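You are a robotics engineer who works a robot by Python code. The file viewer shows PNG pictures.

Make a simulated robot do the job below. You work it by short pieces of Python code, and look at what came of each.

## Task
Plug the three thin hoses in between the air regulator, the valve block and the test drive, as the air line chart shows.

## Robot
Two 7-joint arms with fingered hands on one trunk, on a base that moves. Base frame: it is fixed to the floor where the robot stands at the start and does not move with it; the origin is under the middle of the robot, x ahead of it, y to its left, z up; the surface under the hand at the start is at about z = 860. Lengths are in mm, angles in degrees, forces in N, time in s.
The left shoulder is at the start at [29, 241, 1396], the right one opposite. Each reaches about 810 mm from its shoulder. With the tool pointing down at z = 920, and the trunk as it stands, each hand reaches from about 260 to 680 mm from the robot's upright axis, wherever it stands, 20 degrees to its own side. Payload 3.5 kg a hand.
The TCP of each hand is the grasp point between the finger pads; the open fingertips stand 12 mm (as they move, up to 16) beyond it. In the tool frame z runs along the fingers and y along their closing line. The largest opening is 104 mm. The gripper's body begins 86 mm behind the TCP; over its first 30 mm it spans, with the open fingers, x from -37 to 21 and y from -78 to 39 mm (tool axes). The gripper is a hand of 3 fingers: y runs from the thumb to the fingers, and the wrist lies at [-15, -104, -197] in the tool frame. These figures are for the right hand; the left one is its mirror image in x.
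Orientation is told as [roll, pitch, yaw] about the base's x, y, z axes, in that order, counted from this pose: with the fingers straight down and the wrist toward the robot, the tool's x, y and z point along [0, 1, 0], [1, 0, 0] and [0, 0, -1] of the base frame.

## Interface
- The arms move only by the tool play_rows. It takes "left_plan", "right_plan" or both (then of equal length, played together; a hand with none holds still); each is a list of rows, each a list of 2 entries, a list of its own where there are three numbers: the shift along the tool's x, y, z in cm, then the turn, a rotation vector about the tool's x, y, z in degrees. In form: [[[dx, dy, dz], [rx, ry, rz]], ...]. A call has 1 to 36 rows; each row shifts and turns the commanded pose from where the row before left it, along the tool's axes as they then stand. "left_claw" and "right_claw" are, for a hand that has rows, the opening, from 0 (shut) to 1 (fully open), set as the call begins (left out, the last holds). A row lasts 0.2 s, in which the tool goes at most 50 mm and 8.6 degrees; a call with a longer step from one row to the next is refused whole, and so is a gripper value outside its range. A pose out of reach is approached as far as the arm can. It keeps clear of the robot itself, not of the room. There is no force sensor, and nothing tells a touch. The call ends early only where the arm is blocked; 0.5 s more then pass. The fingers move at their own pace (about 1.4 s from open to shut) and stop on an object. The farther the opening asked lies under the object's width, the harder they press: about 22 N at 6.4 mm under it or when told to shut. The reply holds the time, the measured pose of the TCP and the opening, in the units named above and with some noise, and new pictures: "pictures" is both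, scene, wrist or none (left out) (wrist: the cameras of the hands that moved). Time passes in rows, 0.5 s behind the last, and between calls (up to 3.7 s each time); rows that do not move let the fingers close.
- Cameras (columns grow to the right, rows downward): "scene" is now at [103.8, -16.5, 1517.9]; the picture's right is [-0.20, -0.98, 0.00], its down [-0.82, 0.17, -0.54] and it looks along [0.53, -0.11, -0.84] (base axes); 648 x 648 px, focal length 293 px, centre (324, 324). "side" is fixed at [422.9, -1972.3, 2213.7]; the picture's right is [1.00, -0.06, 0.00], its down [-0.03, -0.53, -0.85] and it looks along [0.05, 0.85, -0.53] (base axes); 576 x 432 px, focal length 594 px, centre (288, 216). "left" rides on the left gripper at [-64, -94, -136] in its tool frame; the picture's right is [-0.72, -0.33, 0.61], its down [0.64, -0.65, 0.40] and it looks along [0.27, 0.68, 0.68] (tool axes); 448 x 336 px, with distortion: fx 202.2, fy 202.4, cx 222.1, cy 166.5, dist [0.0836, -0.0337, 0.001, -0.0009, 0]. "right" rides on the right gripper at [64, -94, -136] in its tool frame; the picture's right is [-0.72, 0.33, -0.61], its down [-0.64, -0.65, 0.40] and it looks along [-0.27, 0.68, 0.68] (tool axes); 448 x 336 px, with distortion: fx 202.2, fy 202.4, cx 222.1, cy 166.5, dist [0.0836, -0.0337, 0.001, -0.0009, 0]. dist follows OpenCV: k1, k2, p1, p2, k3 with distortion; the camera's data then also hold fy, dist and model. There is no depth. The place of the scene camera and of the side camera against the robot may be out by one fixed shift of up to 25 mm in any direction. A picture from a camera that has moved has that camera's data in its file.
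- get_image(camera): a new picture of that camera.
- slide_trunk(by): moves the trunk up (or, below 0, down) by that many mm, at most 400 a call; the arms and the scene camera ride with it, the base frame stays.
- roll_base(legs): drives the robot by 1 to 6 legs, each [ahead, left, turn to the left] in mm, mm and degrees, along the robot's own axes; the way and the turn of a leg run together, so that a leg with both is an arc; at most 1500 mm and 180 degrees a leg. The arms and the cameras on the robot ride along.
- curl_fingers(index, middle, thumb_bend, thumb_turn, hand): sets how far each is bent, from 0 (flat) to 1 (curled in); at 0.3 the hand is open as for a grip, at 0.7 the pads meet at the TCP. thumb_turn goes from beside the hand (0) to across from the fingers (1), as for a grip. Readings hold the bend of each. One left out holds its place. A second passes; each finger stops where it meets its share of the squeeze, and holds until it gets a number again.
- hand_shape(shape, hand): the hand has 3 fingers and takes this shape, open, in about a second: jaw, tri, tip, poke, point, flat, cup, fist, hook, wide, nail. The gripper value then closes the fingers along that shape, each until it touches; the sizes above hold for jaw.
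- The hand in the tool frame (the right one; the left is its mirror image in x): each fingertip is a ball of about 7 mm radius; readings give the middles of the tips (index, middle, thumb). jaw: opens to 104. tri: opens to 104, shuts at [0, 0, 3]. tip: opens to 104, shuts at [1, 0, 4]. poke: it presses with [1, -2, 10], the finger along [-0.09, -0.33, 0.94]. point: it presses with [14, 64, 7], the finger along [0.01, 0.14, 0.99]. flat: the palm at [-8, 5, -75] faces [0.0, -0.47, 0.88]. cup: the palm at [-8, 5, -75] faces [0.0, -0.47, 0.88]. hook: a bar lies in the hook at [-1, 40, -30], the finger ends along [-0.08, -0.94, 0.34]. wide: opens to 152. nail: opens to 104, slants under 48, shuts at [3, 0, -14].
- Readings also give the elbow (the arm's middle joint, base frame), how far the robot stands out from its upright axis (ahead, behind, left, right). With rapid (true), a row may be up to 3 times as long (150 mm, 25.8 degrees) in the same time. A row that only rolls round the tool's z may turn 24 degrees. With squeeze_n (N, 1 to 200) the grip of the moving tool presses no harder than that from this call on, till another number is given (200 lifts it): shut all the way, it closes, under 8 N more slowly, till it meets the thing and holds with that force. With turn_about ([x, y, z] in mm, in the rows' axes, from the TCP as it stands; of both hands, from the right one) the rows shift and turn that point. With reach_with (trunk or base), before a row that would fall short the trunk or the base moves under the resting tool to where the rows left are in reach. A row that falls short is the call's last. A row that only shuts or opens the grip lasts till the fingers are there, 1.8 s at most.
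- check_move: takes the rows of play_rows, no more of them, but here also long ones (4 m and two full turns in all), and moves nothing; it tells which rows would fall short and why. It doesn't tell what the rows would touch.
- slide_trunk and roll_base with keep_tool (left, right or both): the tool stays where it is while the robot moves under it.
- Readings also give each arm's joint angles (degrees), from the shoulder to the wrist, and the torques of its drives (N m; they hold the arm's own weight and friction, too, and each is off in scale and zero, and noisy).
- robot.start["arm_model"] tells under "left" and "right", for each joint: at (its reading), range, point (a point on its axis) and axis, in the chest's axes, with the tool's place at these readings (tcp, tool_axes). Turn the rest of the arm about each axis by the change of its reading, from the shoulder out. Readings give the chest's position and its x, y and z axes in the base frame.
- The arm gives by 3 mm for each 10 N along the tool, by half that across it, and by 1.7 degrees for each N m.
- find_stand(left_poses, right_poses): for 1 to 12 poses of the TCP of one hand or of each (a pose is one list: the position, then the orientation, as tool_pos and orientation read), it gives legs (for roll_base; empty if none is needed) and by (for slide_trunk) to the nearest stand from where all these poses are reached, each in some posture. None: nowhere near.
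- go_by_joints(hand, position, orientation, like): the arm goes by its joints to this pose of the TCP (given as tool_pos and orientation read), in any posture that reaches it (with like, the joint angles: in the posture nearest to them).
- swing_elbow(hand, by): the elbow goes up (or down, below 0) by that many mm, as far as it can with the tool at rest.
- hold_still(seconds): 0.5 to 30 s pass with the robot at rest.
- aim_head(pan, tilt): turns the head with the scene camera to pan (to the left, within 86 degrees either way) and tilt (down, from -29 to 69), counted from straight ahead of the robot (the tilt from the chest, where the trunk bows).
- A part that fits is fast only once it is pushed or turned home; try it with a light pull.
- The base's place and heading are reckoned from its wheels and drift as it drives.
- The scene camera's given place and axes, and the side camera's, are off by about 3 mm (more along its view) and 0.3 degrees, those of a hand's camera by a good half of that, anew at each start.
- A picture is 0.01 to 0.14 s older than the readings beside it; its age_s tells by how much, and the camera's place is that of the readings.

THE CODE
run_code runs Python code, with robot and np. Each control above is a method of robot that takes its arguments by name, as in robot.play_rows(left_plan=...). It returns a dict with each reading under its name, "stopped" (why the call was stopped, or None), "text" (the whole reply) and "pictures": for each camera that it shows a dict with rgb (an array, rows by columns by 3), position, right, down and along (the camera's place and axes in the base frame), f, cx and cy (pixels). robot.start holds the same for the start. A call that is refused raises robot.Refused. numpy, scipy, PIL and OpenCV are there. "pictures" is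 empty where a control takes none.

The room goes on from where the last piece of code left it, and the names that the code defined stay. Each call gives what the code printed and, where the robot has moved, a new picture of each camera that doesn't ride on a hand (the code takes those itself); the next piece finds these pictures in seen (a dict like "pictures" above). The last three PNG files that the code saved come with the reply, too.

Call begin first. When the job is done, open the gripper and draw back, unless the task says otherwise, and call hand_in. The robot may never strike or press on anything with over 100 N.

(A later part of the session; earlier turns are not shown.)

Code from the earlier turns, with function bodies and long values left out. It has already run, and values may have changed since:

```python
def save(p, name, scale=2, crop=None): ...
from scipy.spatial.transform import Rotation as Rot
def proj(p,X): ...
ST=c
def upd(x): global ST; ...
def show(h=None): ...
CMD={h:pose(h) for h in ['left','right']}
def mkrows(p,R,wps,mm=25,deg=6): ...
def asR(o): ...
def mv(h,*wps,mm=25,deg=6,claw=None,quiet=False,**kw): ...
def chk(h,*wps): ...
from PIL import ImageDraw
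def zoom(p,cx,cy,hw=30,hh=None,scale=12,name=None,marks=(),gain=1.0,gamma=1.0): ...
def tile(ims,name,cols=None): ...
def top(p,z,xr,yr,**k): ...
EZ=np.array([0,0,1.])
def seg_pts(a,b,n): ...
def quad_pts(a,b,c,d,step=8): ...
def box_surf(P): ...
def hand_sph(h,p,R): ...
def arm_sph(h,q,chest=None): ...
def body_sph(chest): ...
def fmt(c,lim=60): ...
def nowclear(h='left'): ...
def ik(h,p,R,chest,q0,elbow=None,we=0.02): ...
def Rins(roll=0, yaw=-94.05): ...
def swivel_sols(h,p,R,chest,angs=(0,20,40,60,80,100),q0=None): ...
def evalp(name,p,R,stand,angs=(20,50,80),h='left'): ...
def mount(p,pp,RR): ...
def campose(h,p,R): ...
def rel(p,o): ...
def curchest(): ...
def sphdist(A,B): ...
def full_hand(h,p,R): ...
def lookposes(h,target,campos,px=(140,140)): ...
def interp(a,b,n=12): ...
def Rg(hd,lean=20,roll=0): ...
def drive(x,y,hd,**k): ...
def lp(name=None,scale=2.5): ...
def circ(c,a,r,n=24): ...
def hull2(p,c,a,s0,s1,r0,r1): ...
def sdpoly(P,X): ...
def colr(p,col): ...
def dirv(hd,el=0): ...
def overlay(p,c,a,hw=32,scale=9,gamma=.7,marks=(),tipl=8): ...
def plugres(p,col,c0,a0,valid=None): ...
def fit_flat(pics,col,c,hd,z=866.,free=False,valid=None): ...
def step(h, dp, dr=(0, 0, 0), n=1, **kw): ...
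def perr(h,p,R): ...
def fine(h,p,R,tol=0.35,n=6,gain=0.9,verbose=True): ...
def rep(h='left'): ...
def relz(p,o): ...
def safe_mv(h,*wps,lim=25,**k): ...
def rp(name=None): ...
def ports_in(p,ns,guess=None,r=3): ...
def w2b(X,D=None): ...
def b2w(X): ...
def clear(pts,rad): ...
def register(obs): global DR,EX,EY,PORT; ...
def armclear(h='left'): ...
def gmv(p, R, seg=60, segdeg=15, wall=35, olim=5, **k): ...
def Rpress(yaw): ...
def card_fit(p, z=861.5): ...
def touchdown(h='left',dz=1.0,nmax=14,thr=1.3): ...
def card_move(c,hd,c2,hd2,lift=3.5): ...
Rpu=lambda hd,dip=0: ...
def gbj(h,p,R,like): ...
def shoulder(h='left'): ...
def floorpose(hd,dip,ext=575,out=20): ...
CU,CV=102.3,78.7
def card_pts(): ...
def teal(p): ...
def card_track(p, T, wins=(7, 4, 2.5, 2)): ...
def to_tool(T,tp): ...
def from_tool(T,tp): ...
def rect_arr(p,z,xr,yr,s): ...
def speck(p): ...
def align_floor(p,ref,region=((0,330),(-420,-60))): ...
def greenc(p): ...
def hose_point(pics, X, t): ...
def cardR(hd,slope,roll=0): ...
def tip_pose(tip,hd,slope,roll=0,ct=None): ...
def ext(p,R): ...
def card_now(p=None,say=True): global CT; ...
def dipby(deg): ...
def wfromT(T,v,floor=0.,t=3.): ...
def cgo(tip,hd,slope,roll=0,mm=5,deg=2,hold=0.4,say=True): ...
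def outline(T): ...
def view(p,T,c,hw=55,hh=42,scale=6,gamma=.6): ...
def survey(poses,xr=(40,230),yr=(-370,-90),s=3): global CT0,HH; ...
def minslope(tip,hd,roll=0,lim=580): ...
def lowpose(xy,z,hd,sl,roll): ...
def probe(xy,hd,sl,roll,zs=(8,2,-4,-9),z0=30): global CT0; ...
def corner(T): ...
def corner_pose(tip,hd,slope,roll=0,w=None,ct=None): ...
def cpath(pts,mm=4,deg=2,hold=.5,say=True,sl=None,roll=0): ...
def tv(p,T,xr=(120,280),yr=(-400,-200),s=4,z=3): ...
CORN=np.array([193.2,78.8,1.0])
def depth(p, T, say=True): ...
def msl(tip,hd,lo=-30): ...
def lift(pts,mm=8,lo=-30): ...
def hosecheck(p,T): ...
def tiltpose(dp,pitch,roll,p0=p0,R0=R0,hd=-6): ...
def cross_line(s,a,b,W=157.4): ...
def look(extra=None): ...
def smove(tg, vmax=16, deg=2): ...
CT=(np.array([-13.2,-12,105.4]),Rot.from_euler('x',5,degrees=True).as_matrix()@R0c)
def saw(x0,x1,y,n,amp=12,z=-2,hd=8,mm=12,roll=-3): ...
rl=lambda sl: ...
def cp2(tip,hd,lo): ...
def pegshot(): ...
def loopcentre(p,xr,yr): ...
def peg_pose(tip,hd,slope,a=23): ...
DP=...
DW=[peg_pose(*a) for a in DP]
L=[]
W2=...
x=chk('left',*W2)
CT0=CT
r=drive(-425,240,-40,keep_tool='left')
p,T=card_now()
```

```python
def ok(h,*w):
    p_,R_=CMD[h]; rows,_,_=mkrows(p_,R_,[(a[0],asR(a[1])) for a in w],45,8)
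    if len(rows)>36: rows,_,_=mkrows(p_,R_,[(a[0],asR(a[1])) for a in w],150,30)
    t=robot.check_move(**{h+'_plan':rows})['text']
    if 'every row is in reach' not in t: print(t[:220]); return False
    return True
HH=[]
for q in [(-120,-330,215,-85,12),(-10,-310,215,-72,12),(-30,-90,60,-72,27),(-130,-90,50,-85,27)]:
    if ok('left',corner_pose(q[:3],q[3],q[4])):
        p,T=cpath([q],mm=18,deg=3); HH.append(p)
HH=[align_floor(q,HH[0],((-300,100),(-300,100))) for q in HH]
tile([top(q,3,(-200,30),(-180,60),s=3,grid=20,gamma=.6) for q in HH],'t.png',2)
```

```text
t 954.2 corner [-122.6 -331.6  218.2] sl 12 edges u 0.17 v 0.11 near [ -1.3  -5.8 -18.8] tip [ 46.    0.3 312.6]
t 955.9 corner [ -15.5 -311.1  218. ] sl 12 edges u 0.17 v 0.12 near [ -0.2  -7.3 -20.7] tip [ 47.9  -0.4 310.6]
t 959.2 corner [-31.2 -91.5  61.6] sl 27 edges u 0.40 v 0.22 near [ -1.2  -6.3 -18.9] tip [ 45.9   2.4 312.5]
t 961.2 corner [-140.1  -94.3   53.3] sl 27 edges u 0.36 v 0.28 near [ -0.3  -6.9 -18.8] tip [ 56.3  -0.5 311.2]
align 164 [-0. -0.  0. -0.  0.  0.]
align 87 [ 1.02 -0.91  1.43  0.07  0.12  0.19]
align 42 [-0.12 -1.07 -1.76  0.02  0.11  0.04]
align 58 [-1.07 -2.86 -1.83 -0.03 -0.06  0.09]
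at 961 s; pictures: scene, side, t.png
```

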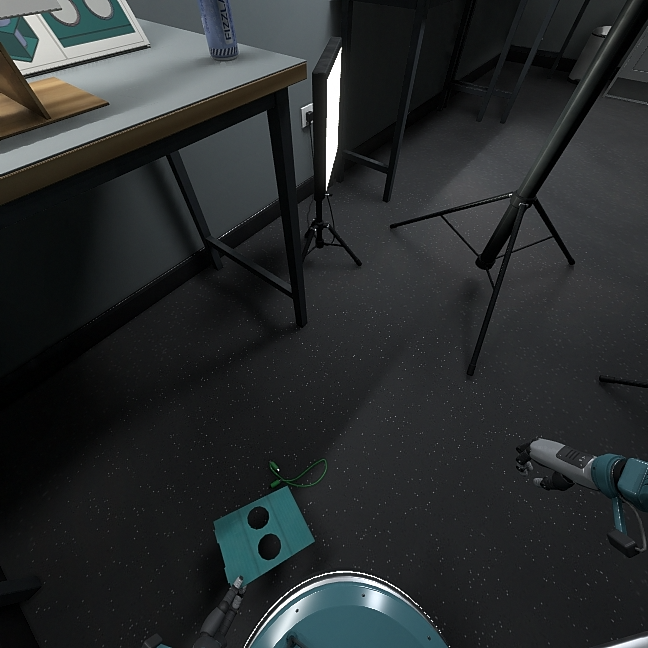

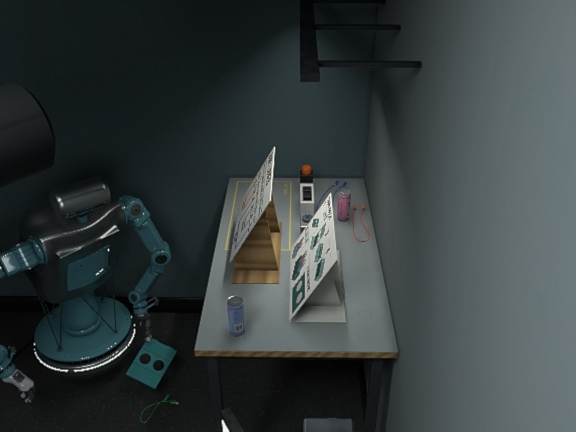

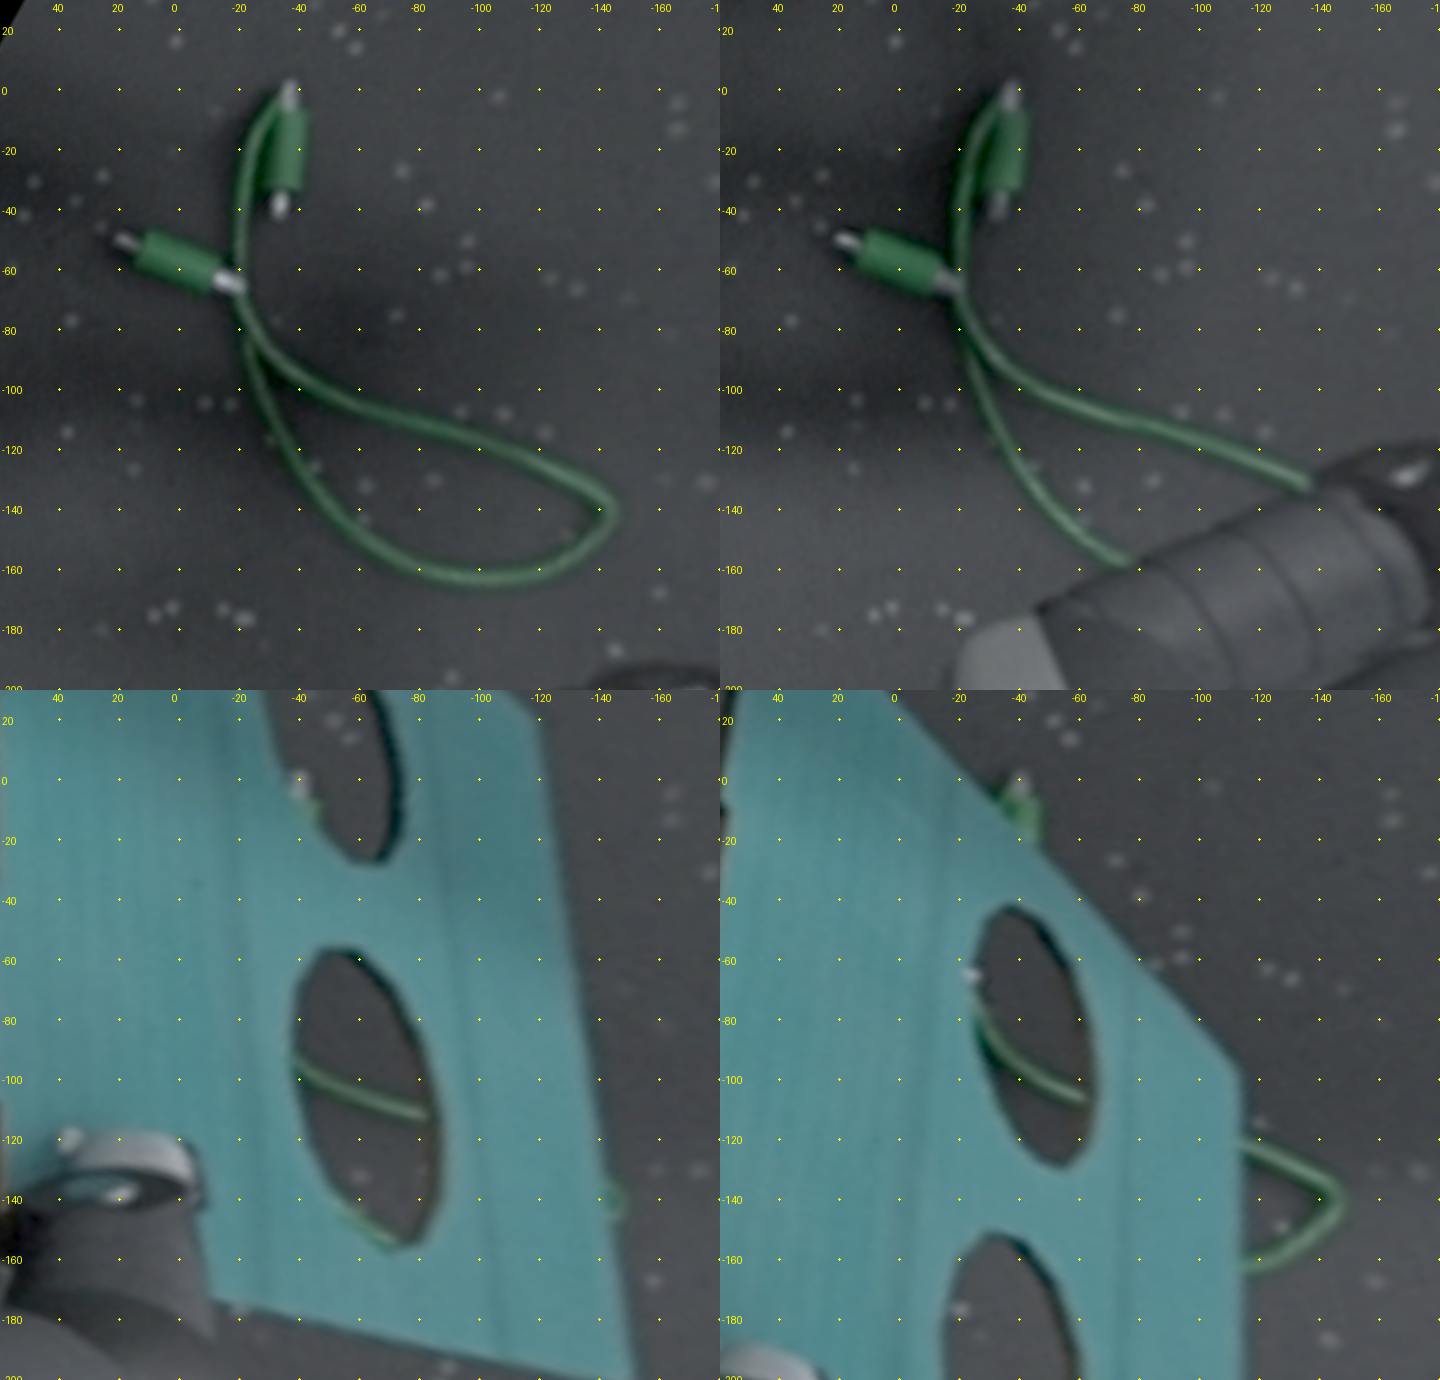

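```python
q=(-90,-40,45,-80,27)
if ok('left',corner_pose(q[:3],q[3],q[4])):
    p,T=cpath([q],mm=15,deg=3); HH.append(align_floor(p,HH[0],((-300,100),(-300,100))))
pts=[(-102,-50),(-110,-75),(-117,-100),(-126,-122),(-133,-138),(-138,-143),(-141,-144.5),(-145,-142),(-151,-136),(-158,-125),(-162,-110),(-162,-90),(-155,-70),(-143,-55),(-125,-38)]
for i,q in enumerate(pts):
    t=np.r_[np.subtract(pts[min(i+1,len(pts)-1)],pts[max(i-1,0)]),0]
    X,n,r=hose_point(HH,(*q,3),t); print(X,n,r)
tile([top(q,3,(-180,-90),(-170,-50),s=6,grid=10,gamma=.6) for q in (HH[0],HH[3],HH[-1])],'t.png',3)
```

```text
t 962.9 corner [-102.   -43.3   47.6] sl 27 edges u 0.36 v 0.28 near [  0.4  -7.3 -18.8] tip [ 56.9  -1.6 311.2]
align 70 [-0.25 -2.54 -1.81  0.03  0.07  0.11]
[-101.7  -50.1    2.8] 4 [-0.1  0.1  0.  -0. ]
[-110.   -75.     2.3] 4 [-0.1  0.   0.   0. ]
[-117.2  -99.9    3.7] 3 [-0.  0.  0.]
[-126.  -122.     5.6] 3 [ 0.1 -0.1 -0. ]
[-134.6 -137.1    6.6] 3 [ 0.  0. -0.]
[-140.  -140.5    6.7] 3 [ 0.  0. -0.]
[-140.3 -139.7    6.2] 3 [ 0.  -0.1  0.1]
[-142.8 -139.4    6.7] 3 [ 0.  -0.2  0.1]
[-150.9 -135.9    3.7] 3 [ 0.  -0.1  0.1]
[-158.4 -125.2    3.2] 2 [ 0. -0.]
[-162.4 -110.     2.7] 2 [-0.  0.]
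[-161.9  -90.     3.4] 2 [-0.  0.]
[-155.8  -69.6    7.7] 2 [ 0.1 -0.1]
[-143.3  -54.7    0.8] 2 [-0.1  0.1]
[-124.3  -38.8    3. ] 2 [ 0. -0.]
at 963 s; pictures: scene, side
```

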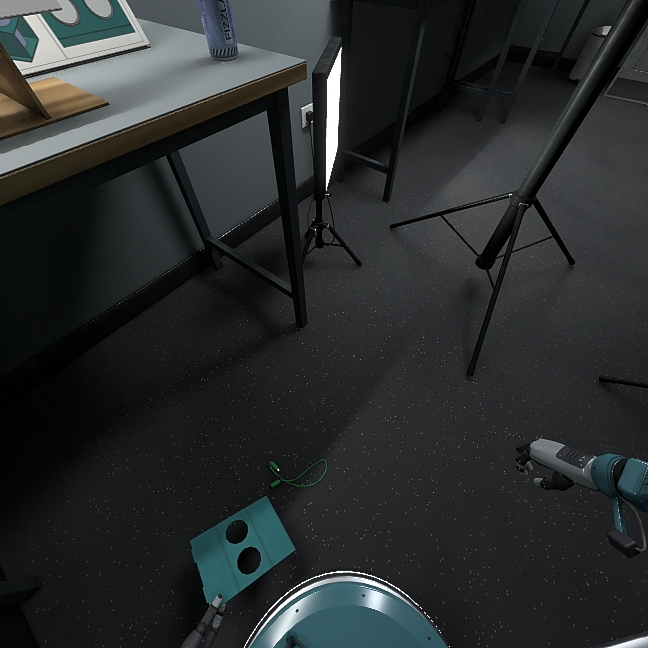

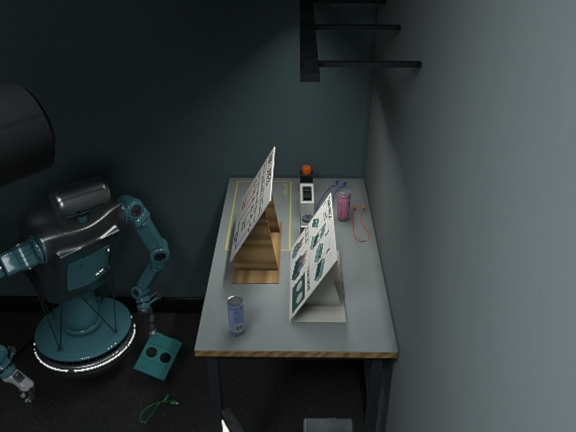

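```python
CT0=CT
for hd in (-65,-72,-80,-90,-100):
    tip=(-136,-125,-3); sl=minslope(tip,hd,-12); 
    if sl: print(hd,sl,ok('left',corner_pose((-130,-110,40),hd,sl,-12),corner_pose(tip,hd,sl,-12),corner_pose((-125,-165,-3),hd,minslope((-125,-165,-3),hd,-12),-12)), corner_pose(tip,hd,sl,-12)[0])
```

```text
left hand would fall short: row 2, 3, 4, 5, 6, 7 (row 2: the arm would meet the robot's body; short by 35.0 mm and 5.0 degrees; no clear posture reaches the last pose from here; with reach_with the robot looks for a plac
-65 31.25 False [-250.8  124.5  154. ]
left hand would fall short: row 2, 3, 4, 5 (row 2: the arm would meet the robot's body; short by 37.0 mm and 5.0 degrees; no clear posture reaches the last pose from here; with reach_with the robot looks for a place from
-72 29.25 False [-221.2  141.6  144.3]
left hand would fall short: row 2, 3, 4 (row 2: the arm would meet the robot's body; short by 29.0 mm and 3.0 degrees; no clear posture reaches the last pose from here; with reach_with the robot looks for a place from wh
-80 28.0 False [-183.8  154.   138.2]
-90 27.25 True [-134.6  159.9  134.5]
-100 28.0 True [-85.5 153.5 138.2]
at 963 s; pictures: scene, side
```

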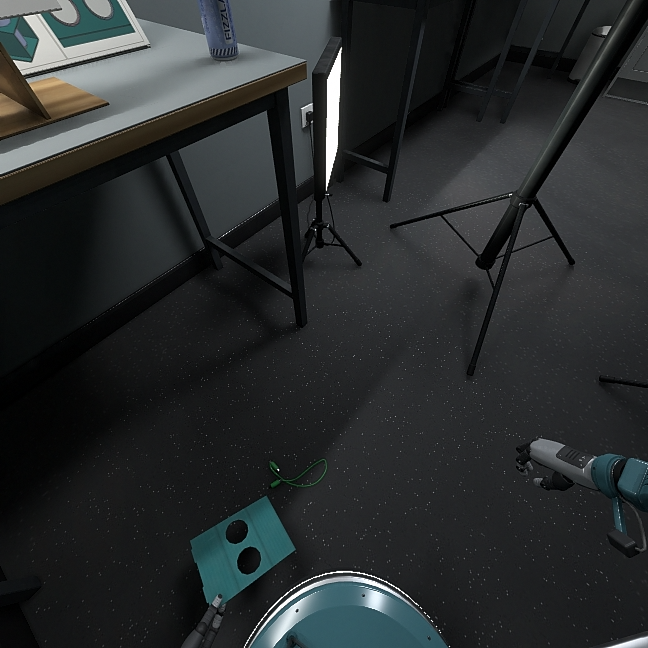

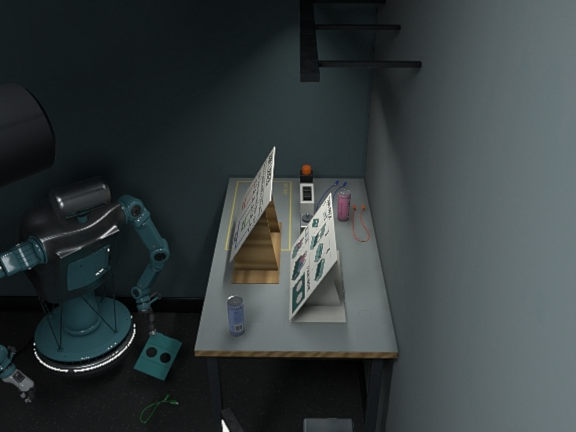

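```python
q=(-30,-290,215,-68,12); assert ok('left',corner_pose(q[:3],q[3],q[4])); p,T=cpath([q],mm=20,deg=3)
r=drive(-578,64,-19,keep_tool='left'); print(r['stopped'],r['text'][-300:],shoulder(),shoulder('right'))
upd(robot.aim_head(pan=-10,tilt=55))
p,T=card_now(); CT0=CT
top(p,3,(-200,30),(-180,60),s=3,grid=20,gamma=.6).save('t.png')
for hd in (-60,-68,-75):
    tip=(-136,-125,-3); sl=minslope(tip,hd,-12); 
    if sl: print(hd,sl,ok('left',corner_pose((-100,-170,80),hd,sl,-12),corner_pose((-138,-115,40),hd,sl,-12),corner_pose(tip,hd,sl,-12),corner_pose((-125,-165,-3),hd,minslope((-125,-165,-3),hd,-12),-12)))
```

```text
t 966.5 corner [ -35.2 -291.8  211.6] sl 12 edges u 0.21 v 0.08 near [  1.1  -7.3 -19.5] tip [ 61.9   1.6 309.6]
left [-145.9, -5.1, 272.4] [-24.3, 78.6, 97.1] w 0.0 q [55.7, 23.4, -119.0, 72.8, -45.3, -43.4, -69.1] elb [-183.3, 277.7, 635.5]
right [-420.3, -454.9, 378.8] [0.6, 10.3, 2.4] w 8.9 q [-31.9, 71.3, -0.8, 107.4, 36.5, -11.7, 17.2] elb [-643.8, -476.4, 822.7]
 base [-586.0, 59.9, -19.3] chest [-423.0, 3.2, 905.5] [0.8324, -0.2873, -0.4738] out [455.0, 240.0, 415.0, 595.0] t 971.9
None  -476.4, 822.7]
trunk travel left (down, up): [0.0, 754.0]
robot x, y, heading: [-586.0, 59.9, -19.3]
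stands out: [455.0, 240.0, 415.0, 595.0]
chest position: [-423.0, 3.2, 905.5]
chest axes: [[0.8324, -0.2873, -0.4738], [0.3263, 0.9453, 0.0], [0.4479, -0.1546, 0.8806]]
head pan, tilt: [-10.1, 55.1] [-328.   224.9  896.1] [-485.  -229.8  896.1]
t 972.9 near [  1.1  -5.9 -18.5] far [  4.3  -8.7 239.6] TIP [ -25.1 -209.3  237.4] slope 12.5 ny -0.21 107 0.24 ext 501
left hand would fall short: row 8 (row 8: the arm would meet the robot's body; short by 39.0 mm and 0.0 degrees; no clear posture reaches the last pose from here; with reach_with the robot looks for a place from which th
-60 26.5 False
-68 26.5 True
-75 27.0 True
at 973 s; pictures: scene, side, t.png
```

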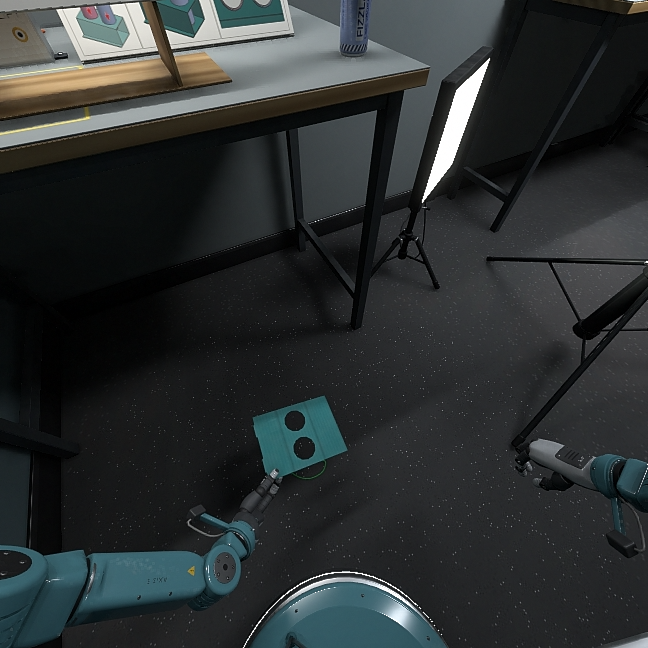

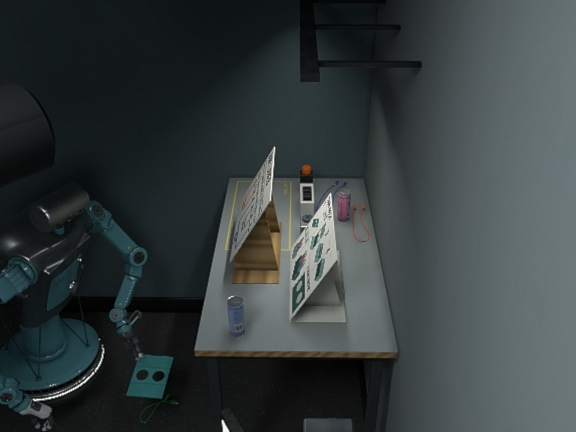

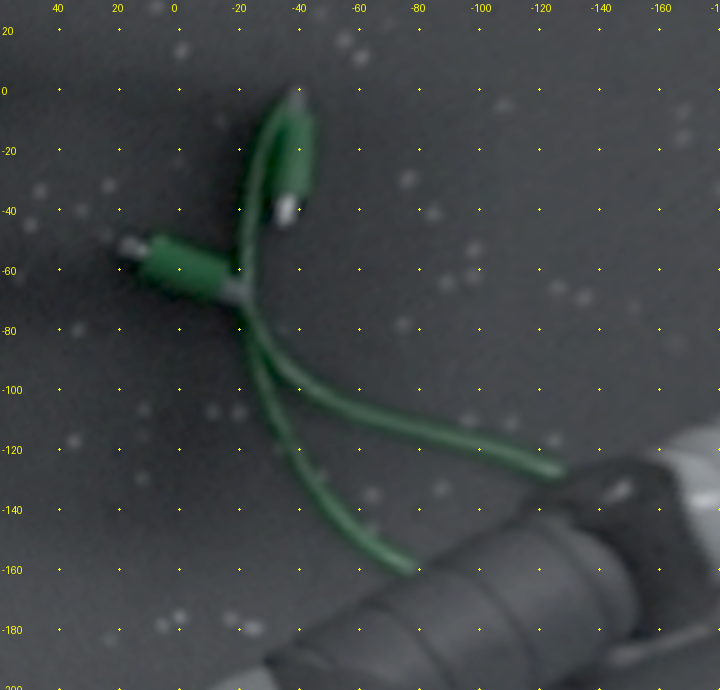

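```python
def Rr(beta,dip,rho):
    z=-dirv(beta)*np.cos(np.radians(dip))-EZ*np.sin(np.radians(dip)); y0=dirv(beta+90); dn=np.cross(z,y0); dn*=-np.sign(dn[2])
    y=y0*np.cos(np.radians(rho))+dn*np.sin(np.radians(rho)); return np.column_stack([np.cross(y,z),y,z])
def extr(p,R): return np.linalg.norm(p+R@np.array([-15,-104,-197.])-shoulder('right'))
print(ok('left',corner_pose((-150,-190,120),-80,15,-4),corner_pose((-220,-230,230),-95,3,0),corner_pose((-260,-250,330),-100,-10,0)))
wait=(np.array([-290,-400,300.]),Rr(-90,45,45))
for P,R in [((-260,-230,170),Rr(-90,50,30)),((-260,-230,170),Rr(-90,45,50)),((-260,-230,230),Rr(-90,30,90))]:
    print(round(extr(np.array(P,float),R)),ok('right',wait,(np.array(P,float),R)))
if ok('right',wait): mv('right',wait,mm=25,deg=5,claw=0.8,quiet=True); show('right')
print(ST['right_bend'],ST['right_fingertips'],ST['right_shape'])
r=rp('r.png')
```

```text
True
573 True
564 True
535 True
right [-290.8, -398.4, 300.8] [35.6, 30.1, -35.3] w 84.1 q [20.9, 49.5, -32.4, 72.7, 92.9, -30.6, 11.1] elb [-557.5, -437.8, 686.6]
 base [-586.0, 59.9, -19.3] chest [-423.0, 3.2, 905.5] [0.8325, -0.2873, -0.4738] out [497.0, 240.0, 415.0, 533.0] t 976.0
[0.38, 0.38, 0.38, 0.99] [[6.0, 48.1, 3.5], [-11.3, 49.2, 4.3], [-1.3, -49.9, 2.7]] jaw
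at 976 s; pictures: scene, side, r.png
```

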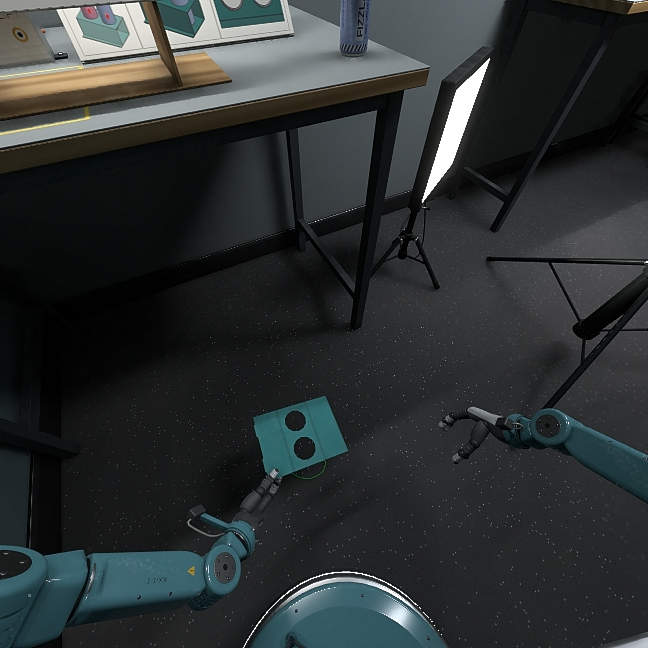

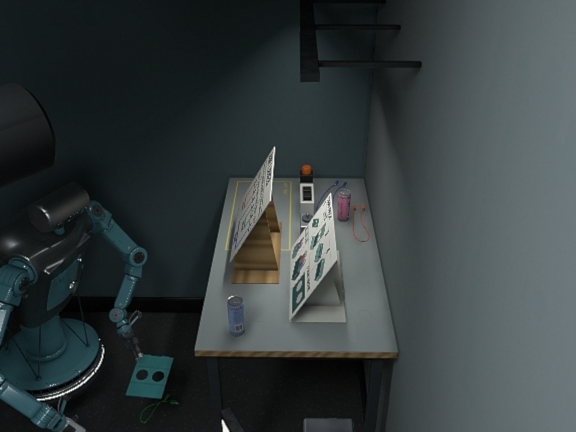

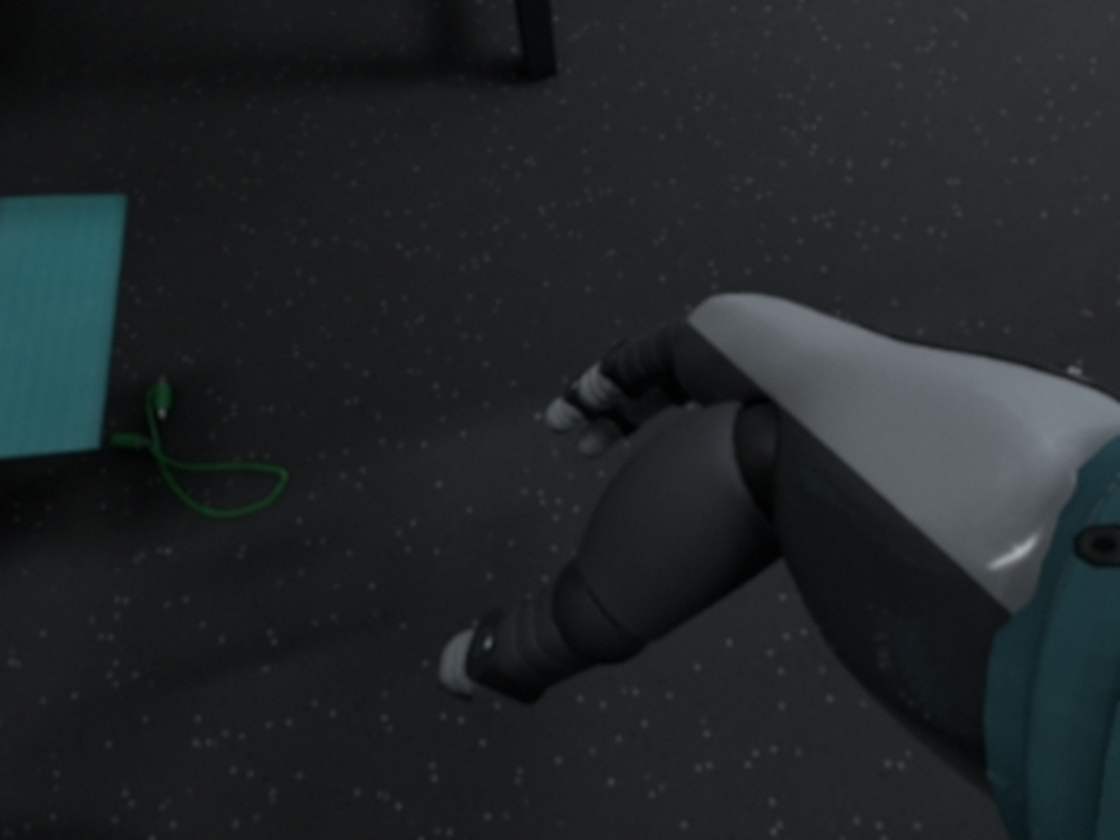

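```python
def cpath(pts,mm=4,deg=2,hold=.5,say=True,sl=None,roll=0):
    W=[]
    for q in pts:
        s_=(q[4] if len(q)>4 else None) or sl or max(27,minslope(q[:3],q[3],roll)); W.append(corner_pose(q[:3],q[3],s_,roll))
    mv('left',*W,mm=mm,deg=deg,quiet=True)
    if hold: upd(robot.hold_still(seconds=hold))
    p,T=card_now(say=False)
    if say: print('t',ST['clock'],'corner',corner(T),'sl',s_,'edges u %.2f v %.2f'%(-T[1][2,0],-T[1][2,1]),'near',CT[0]+CT[1]@[-CU,-CV,0],'tip',corner(CT))
    return p,T
L=[]; kw=dict(xr=(-190,-70),yr=(-200,-70),s=5)
p,T=cpath([(-100,-170,80,-68),(-140,-116,35,-68)],mm=15,deg=3,roll=-12); CT0=CT
p,T=cpath([(-143,-115,12,-68)],mm=6,roll=-12)
p,T=cpath([(-143,-115,-4,-68)],mm=4,roll=-12); L.append(tv(p,T,**kw))
p,T=cpath([(-133,-130,-4,-68)],mm=3,roll=-12,hold=0); L.append(tv(p,T,**kw))
p,T=cpath([(-127,-144,-4,-68)],mm=3,roll=-12,hold=0); L.append(tv(p,T,**kw))
p,T=cpath([(-126,-150,14,-68)],mm=3,roll=-12,hold=0); L.append(tv(p,T,**kw))
r=rp(); m=proj(r,corner(T)); L.append(zoom(r,m[0],m[1],54,50,scale=6,gamma=.6,marks=[m]))
tile(L,'t.png',3)
```

```text
t 980.1 corner [-138.8 -114.2   36.5] sl 27 edges u 0.30 v 0.38 near [ -1.1  -3.9 -19.6] tip [ 57.   -6.9 310.1]
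t 981.7 corner [-145.8 -117.8   12.8] sl 27 edges u 0.31 v 0.39 near [ -1.   -5.6 -18.3] tip [ 58.8  -6.3 311.2]
t 983.5 corner [-142.7 -122.6    4.3] sl 27 edges u 0.28 v 0.38 near [ -0.6  -4.9 -17.2] tip [ 61.2 -15.4 311.7]
t 985.1 corner [-133.6 -137.1    4.9] sl 27 edges u 0.28 v 0.38 near [ -0.5  -5.  -18.6] tip [ 61.4 -14.6 310.4]
t 986.6 corner [-122.8 -149.1    4.4] sl 27 edges u 0.29 v 0.38 near [ -0.5  -4.5 -18.1] tip [ 57.4 -14.3 311.5]
t 988.8 corner [-124.6 -151.1   11.4] sl 27 edges u 0.32 v 0.39 near [  0.9  -6.7 -19.1] tip [ 54.   -5.9 311.5]
at 989 s; pictures: scene, side, t.png
```

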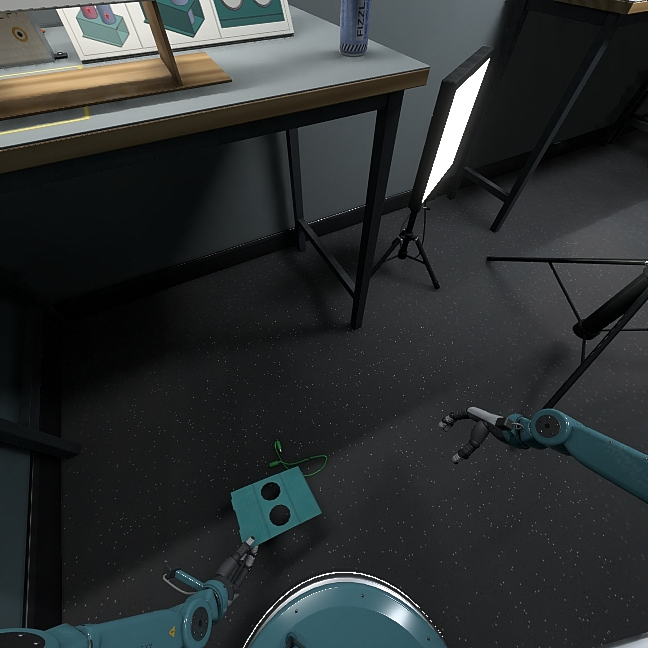

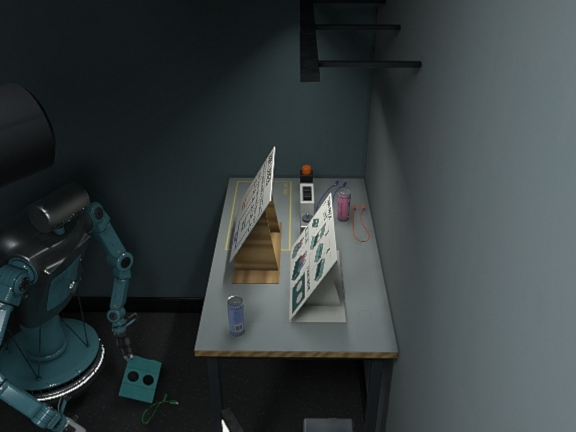

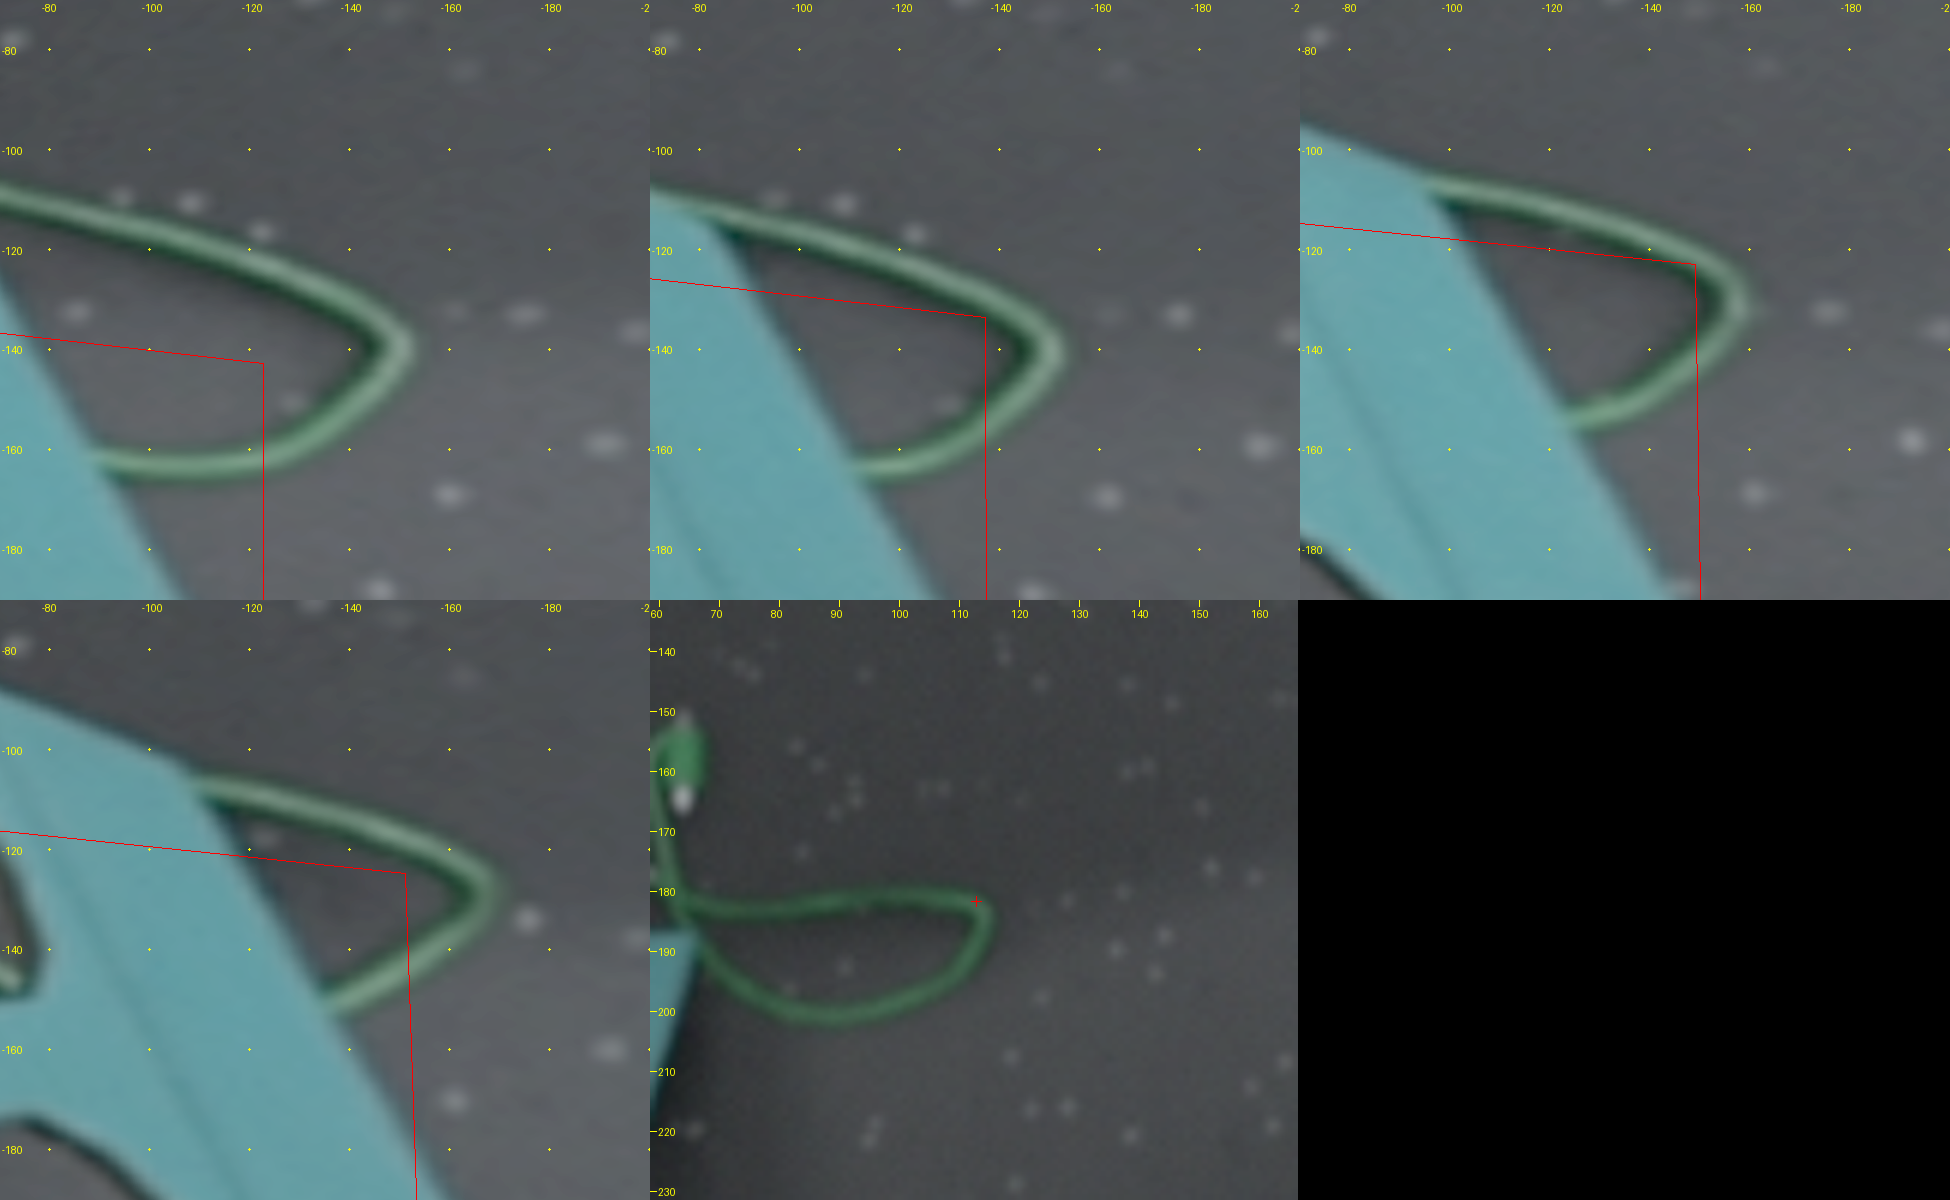

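```python
def both(p,T,L):
    r=rp(); c=corner(T); m=proj(r,c); L.append(view(p,T,c,hw=50,hh=40,scale=6)); 
    im=zoom(r,m[0],m[1],50,40,scale=6,gamma=.6); x0,y0=int(round(m[0]-50)),int(round(m[1]-40))
    O=[T[0]+T[1]@q for q in ([CU,CORN[1],0],CORN,CORN*[1,-1,1])]; P_=np.concatenate([seg_pts(a,b,10) for a,b in zip(O[:-1],O[1:])])
    ImageDraw.Draw(im).line([tuple((q-[x0,y0]+.5)*6) for q in proj(r,P_)],fill='red'); L.append(im); return r
L=[]
pts=[(-122,-158,-3,-68),(-110,-160,-3,-68),(-128,-174,-3,-70),(-110,-174,-3,-72),(-128,-188,-3,-74),(-112,-190,-3,-76),(-122,-202,-3,-78)]
p,T=cpath(pts,mm=10,roll=-10,hold=0); r=both(p,T,L)
pts=[(-116,-210,-3,-80),(-136,-218,-3,-83),(-122,-228,-3,-86),(-144,-232,-3,-89),(-140,-244,-3,-92)]
p,T=cpath(pts,mm=10,roll=-8,hold=0); r=both(p,T,L)
tile(L,'t.png',2)
```

```text
t 993.2 corner [-113.1 -205.5    4.4] sl 27.5 edges u 0.31 v 0.36 near [  1.1  -4.9 -17.8] tip [ 52.8 -15.2 312.9]
t 997.4 corner [-134.  -250.1    4.5] sl 31.0 edges u 0.37 v 0.36 near [  0.7  -4.  -19. ] tip [ 51.2 -12.4 311.9]
at 997 s; pictures: scene, side, t.png
```

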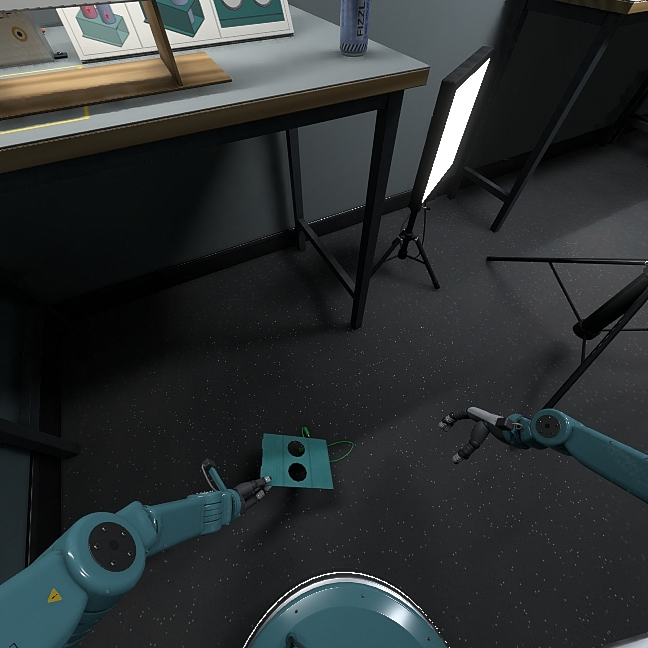

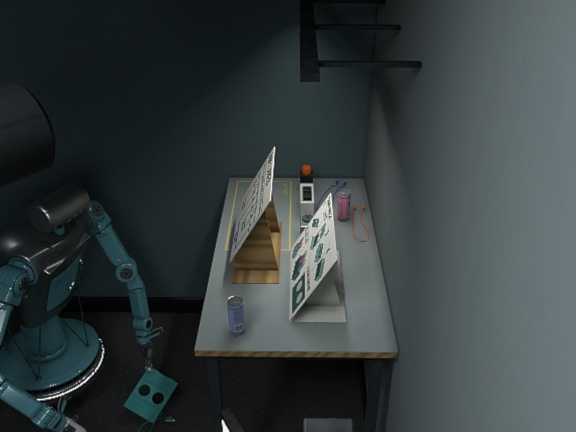

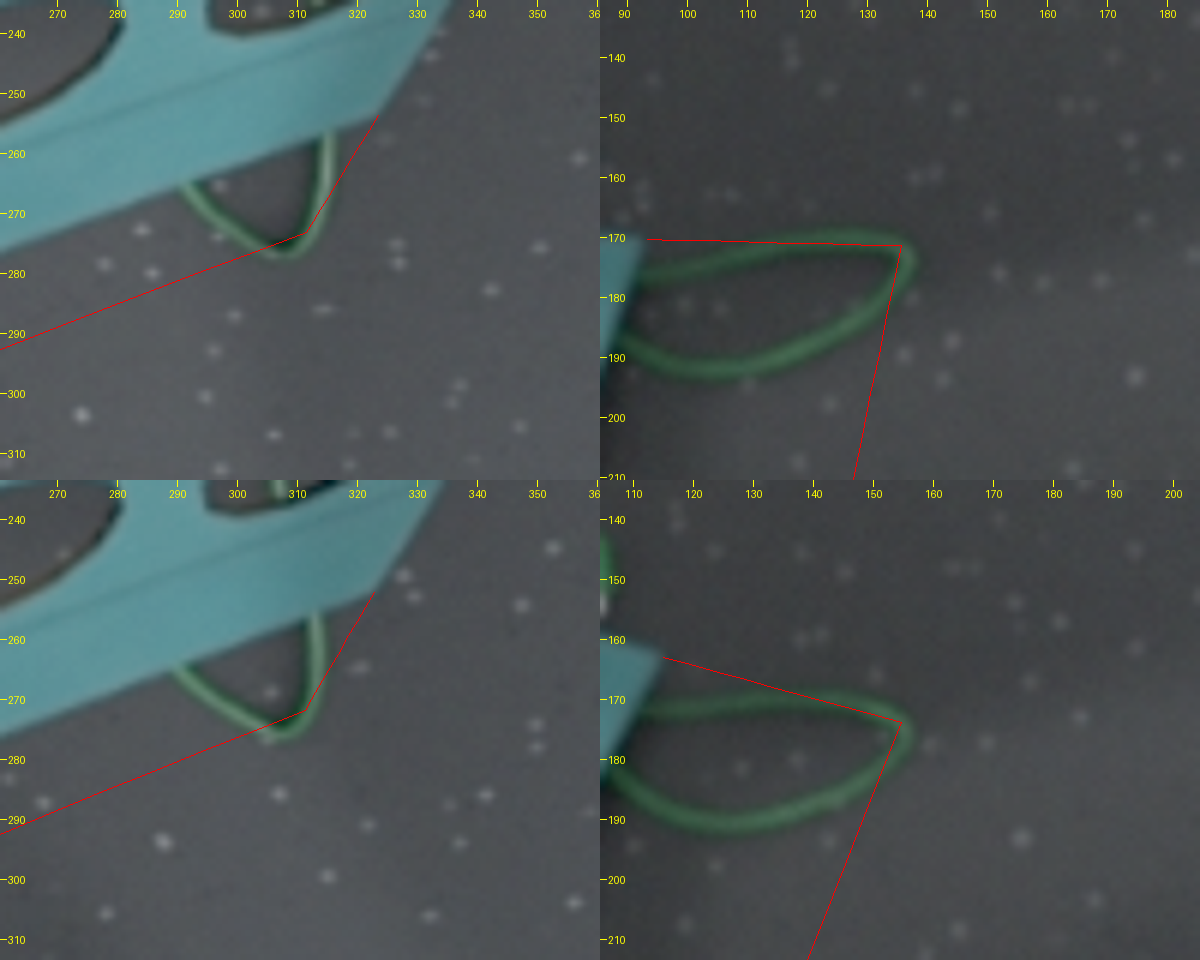

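```python
def liftp(pts,mm=7):
    W=[cp2(q[:3],q[3],q[4] if len(q)>4 else -20) for q in pts]; assert ok('left',*[w[0] for w in W]); print([w[1] for w in W])
    mv('left',*[w[0] for w in W],mm=mm,deg=2,quiet=True); p,T=card_now(say=False); print(ST['clock'],'corner',corner(T),'tip',corner(CT)); return p,T
L=[]
p,T=liftp([(-148,-256,20,-94),(-162,-262,50,-96),(-180,-268,90,-98)]); r=both(p,T,L)
p,T=liftp([(-200,-272,130,-100),(-215,-275,175,-101)]); r=both(p,T,L)
tile(L,'t.png',2); save(r,'r.png',2.5)
```

```text
[np.float64(28.0), np.float64(23.75), np.float64(18.25)]
999.8 corner [-173.5 -261.3   62.8] tip [ 48.3  22.5 312.7]
[np.float64(13.0), np.float64(7.5)]
1002.2 corner [-210.5 -271.9  138.9] tip [ 50.9  30.  310.1]
at 1003 s; pictures: scene, side, t.png, r.png
```

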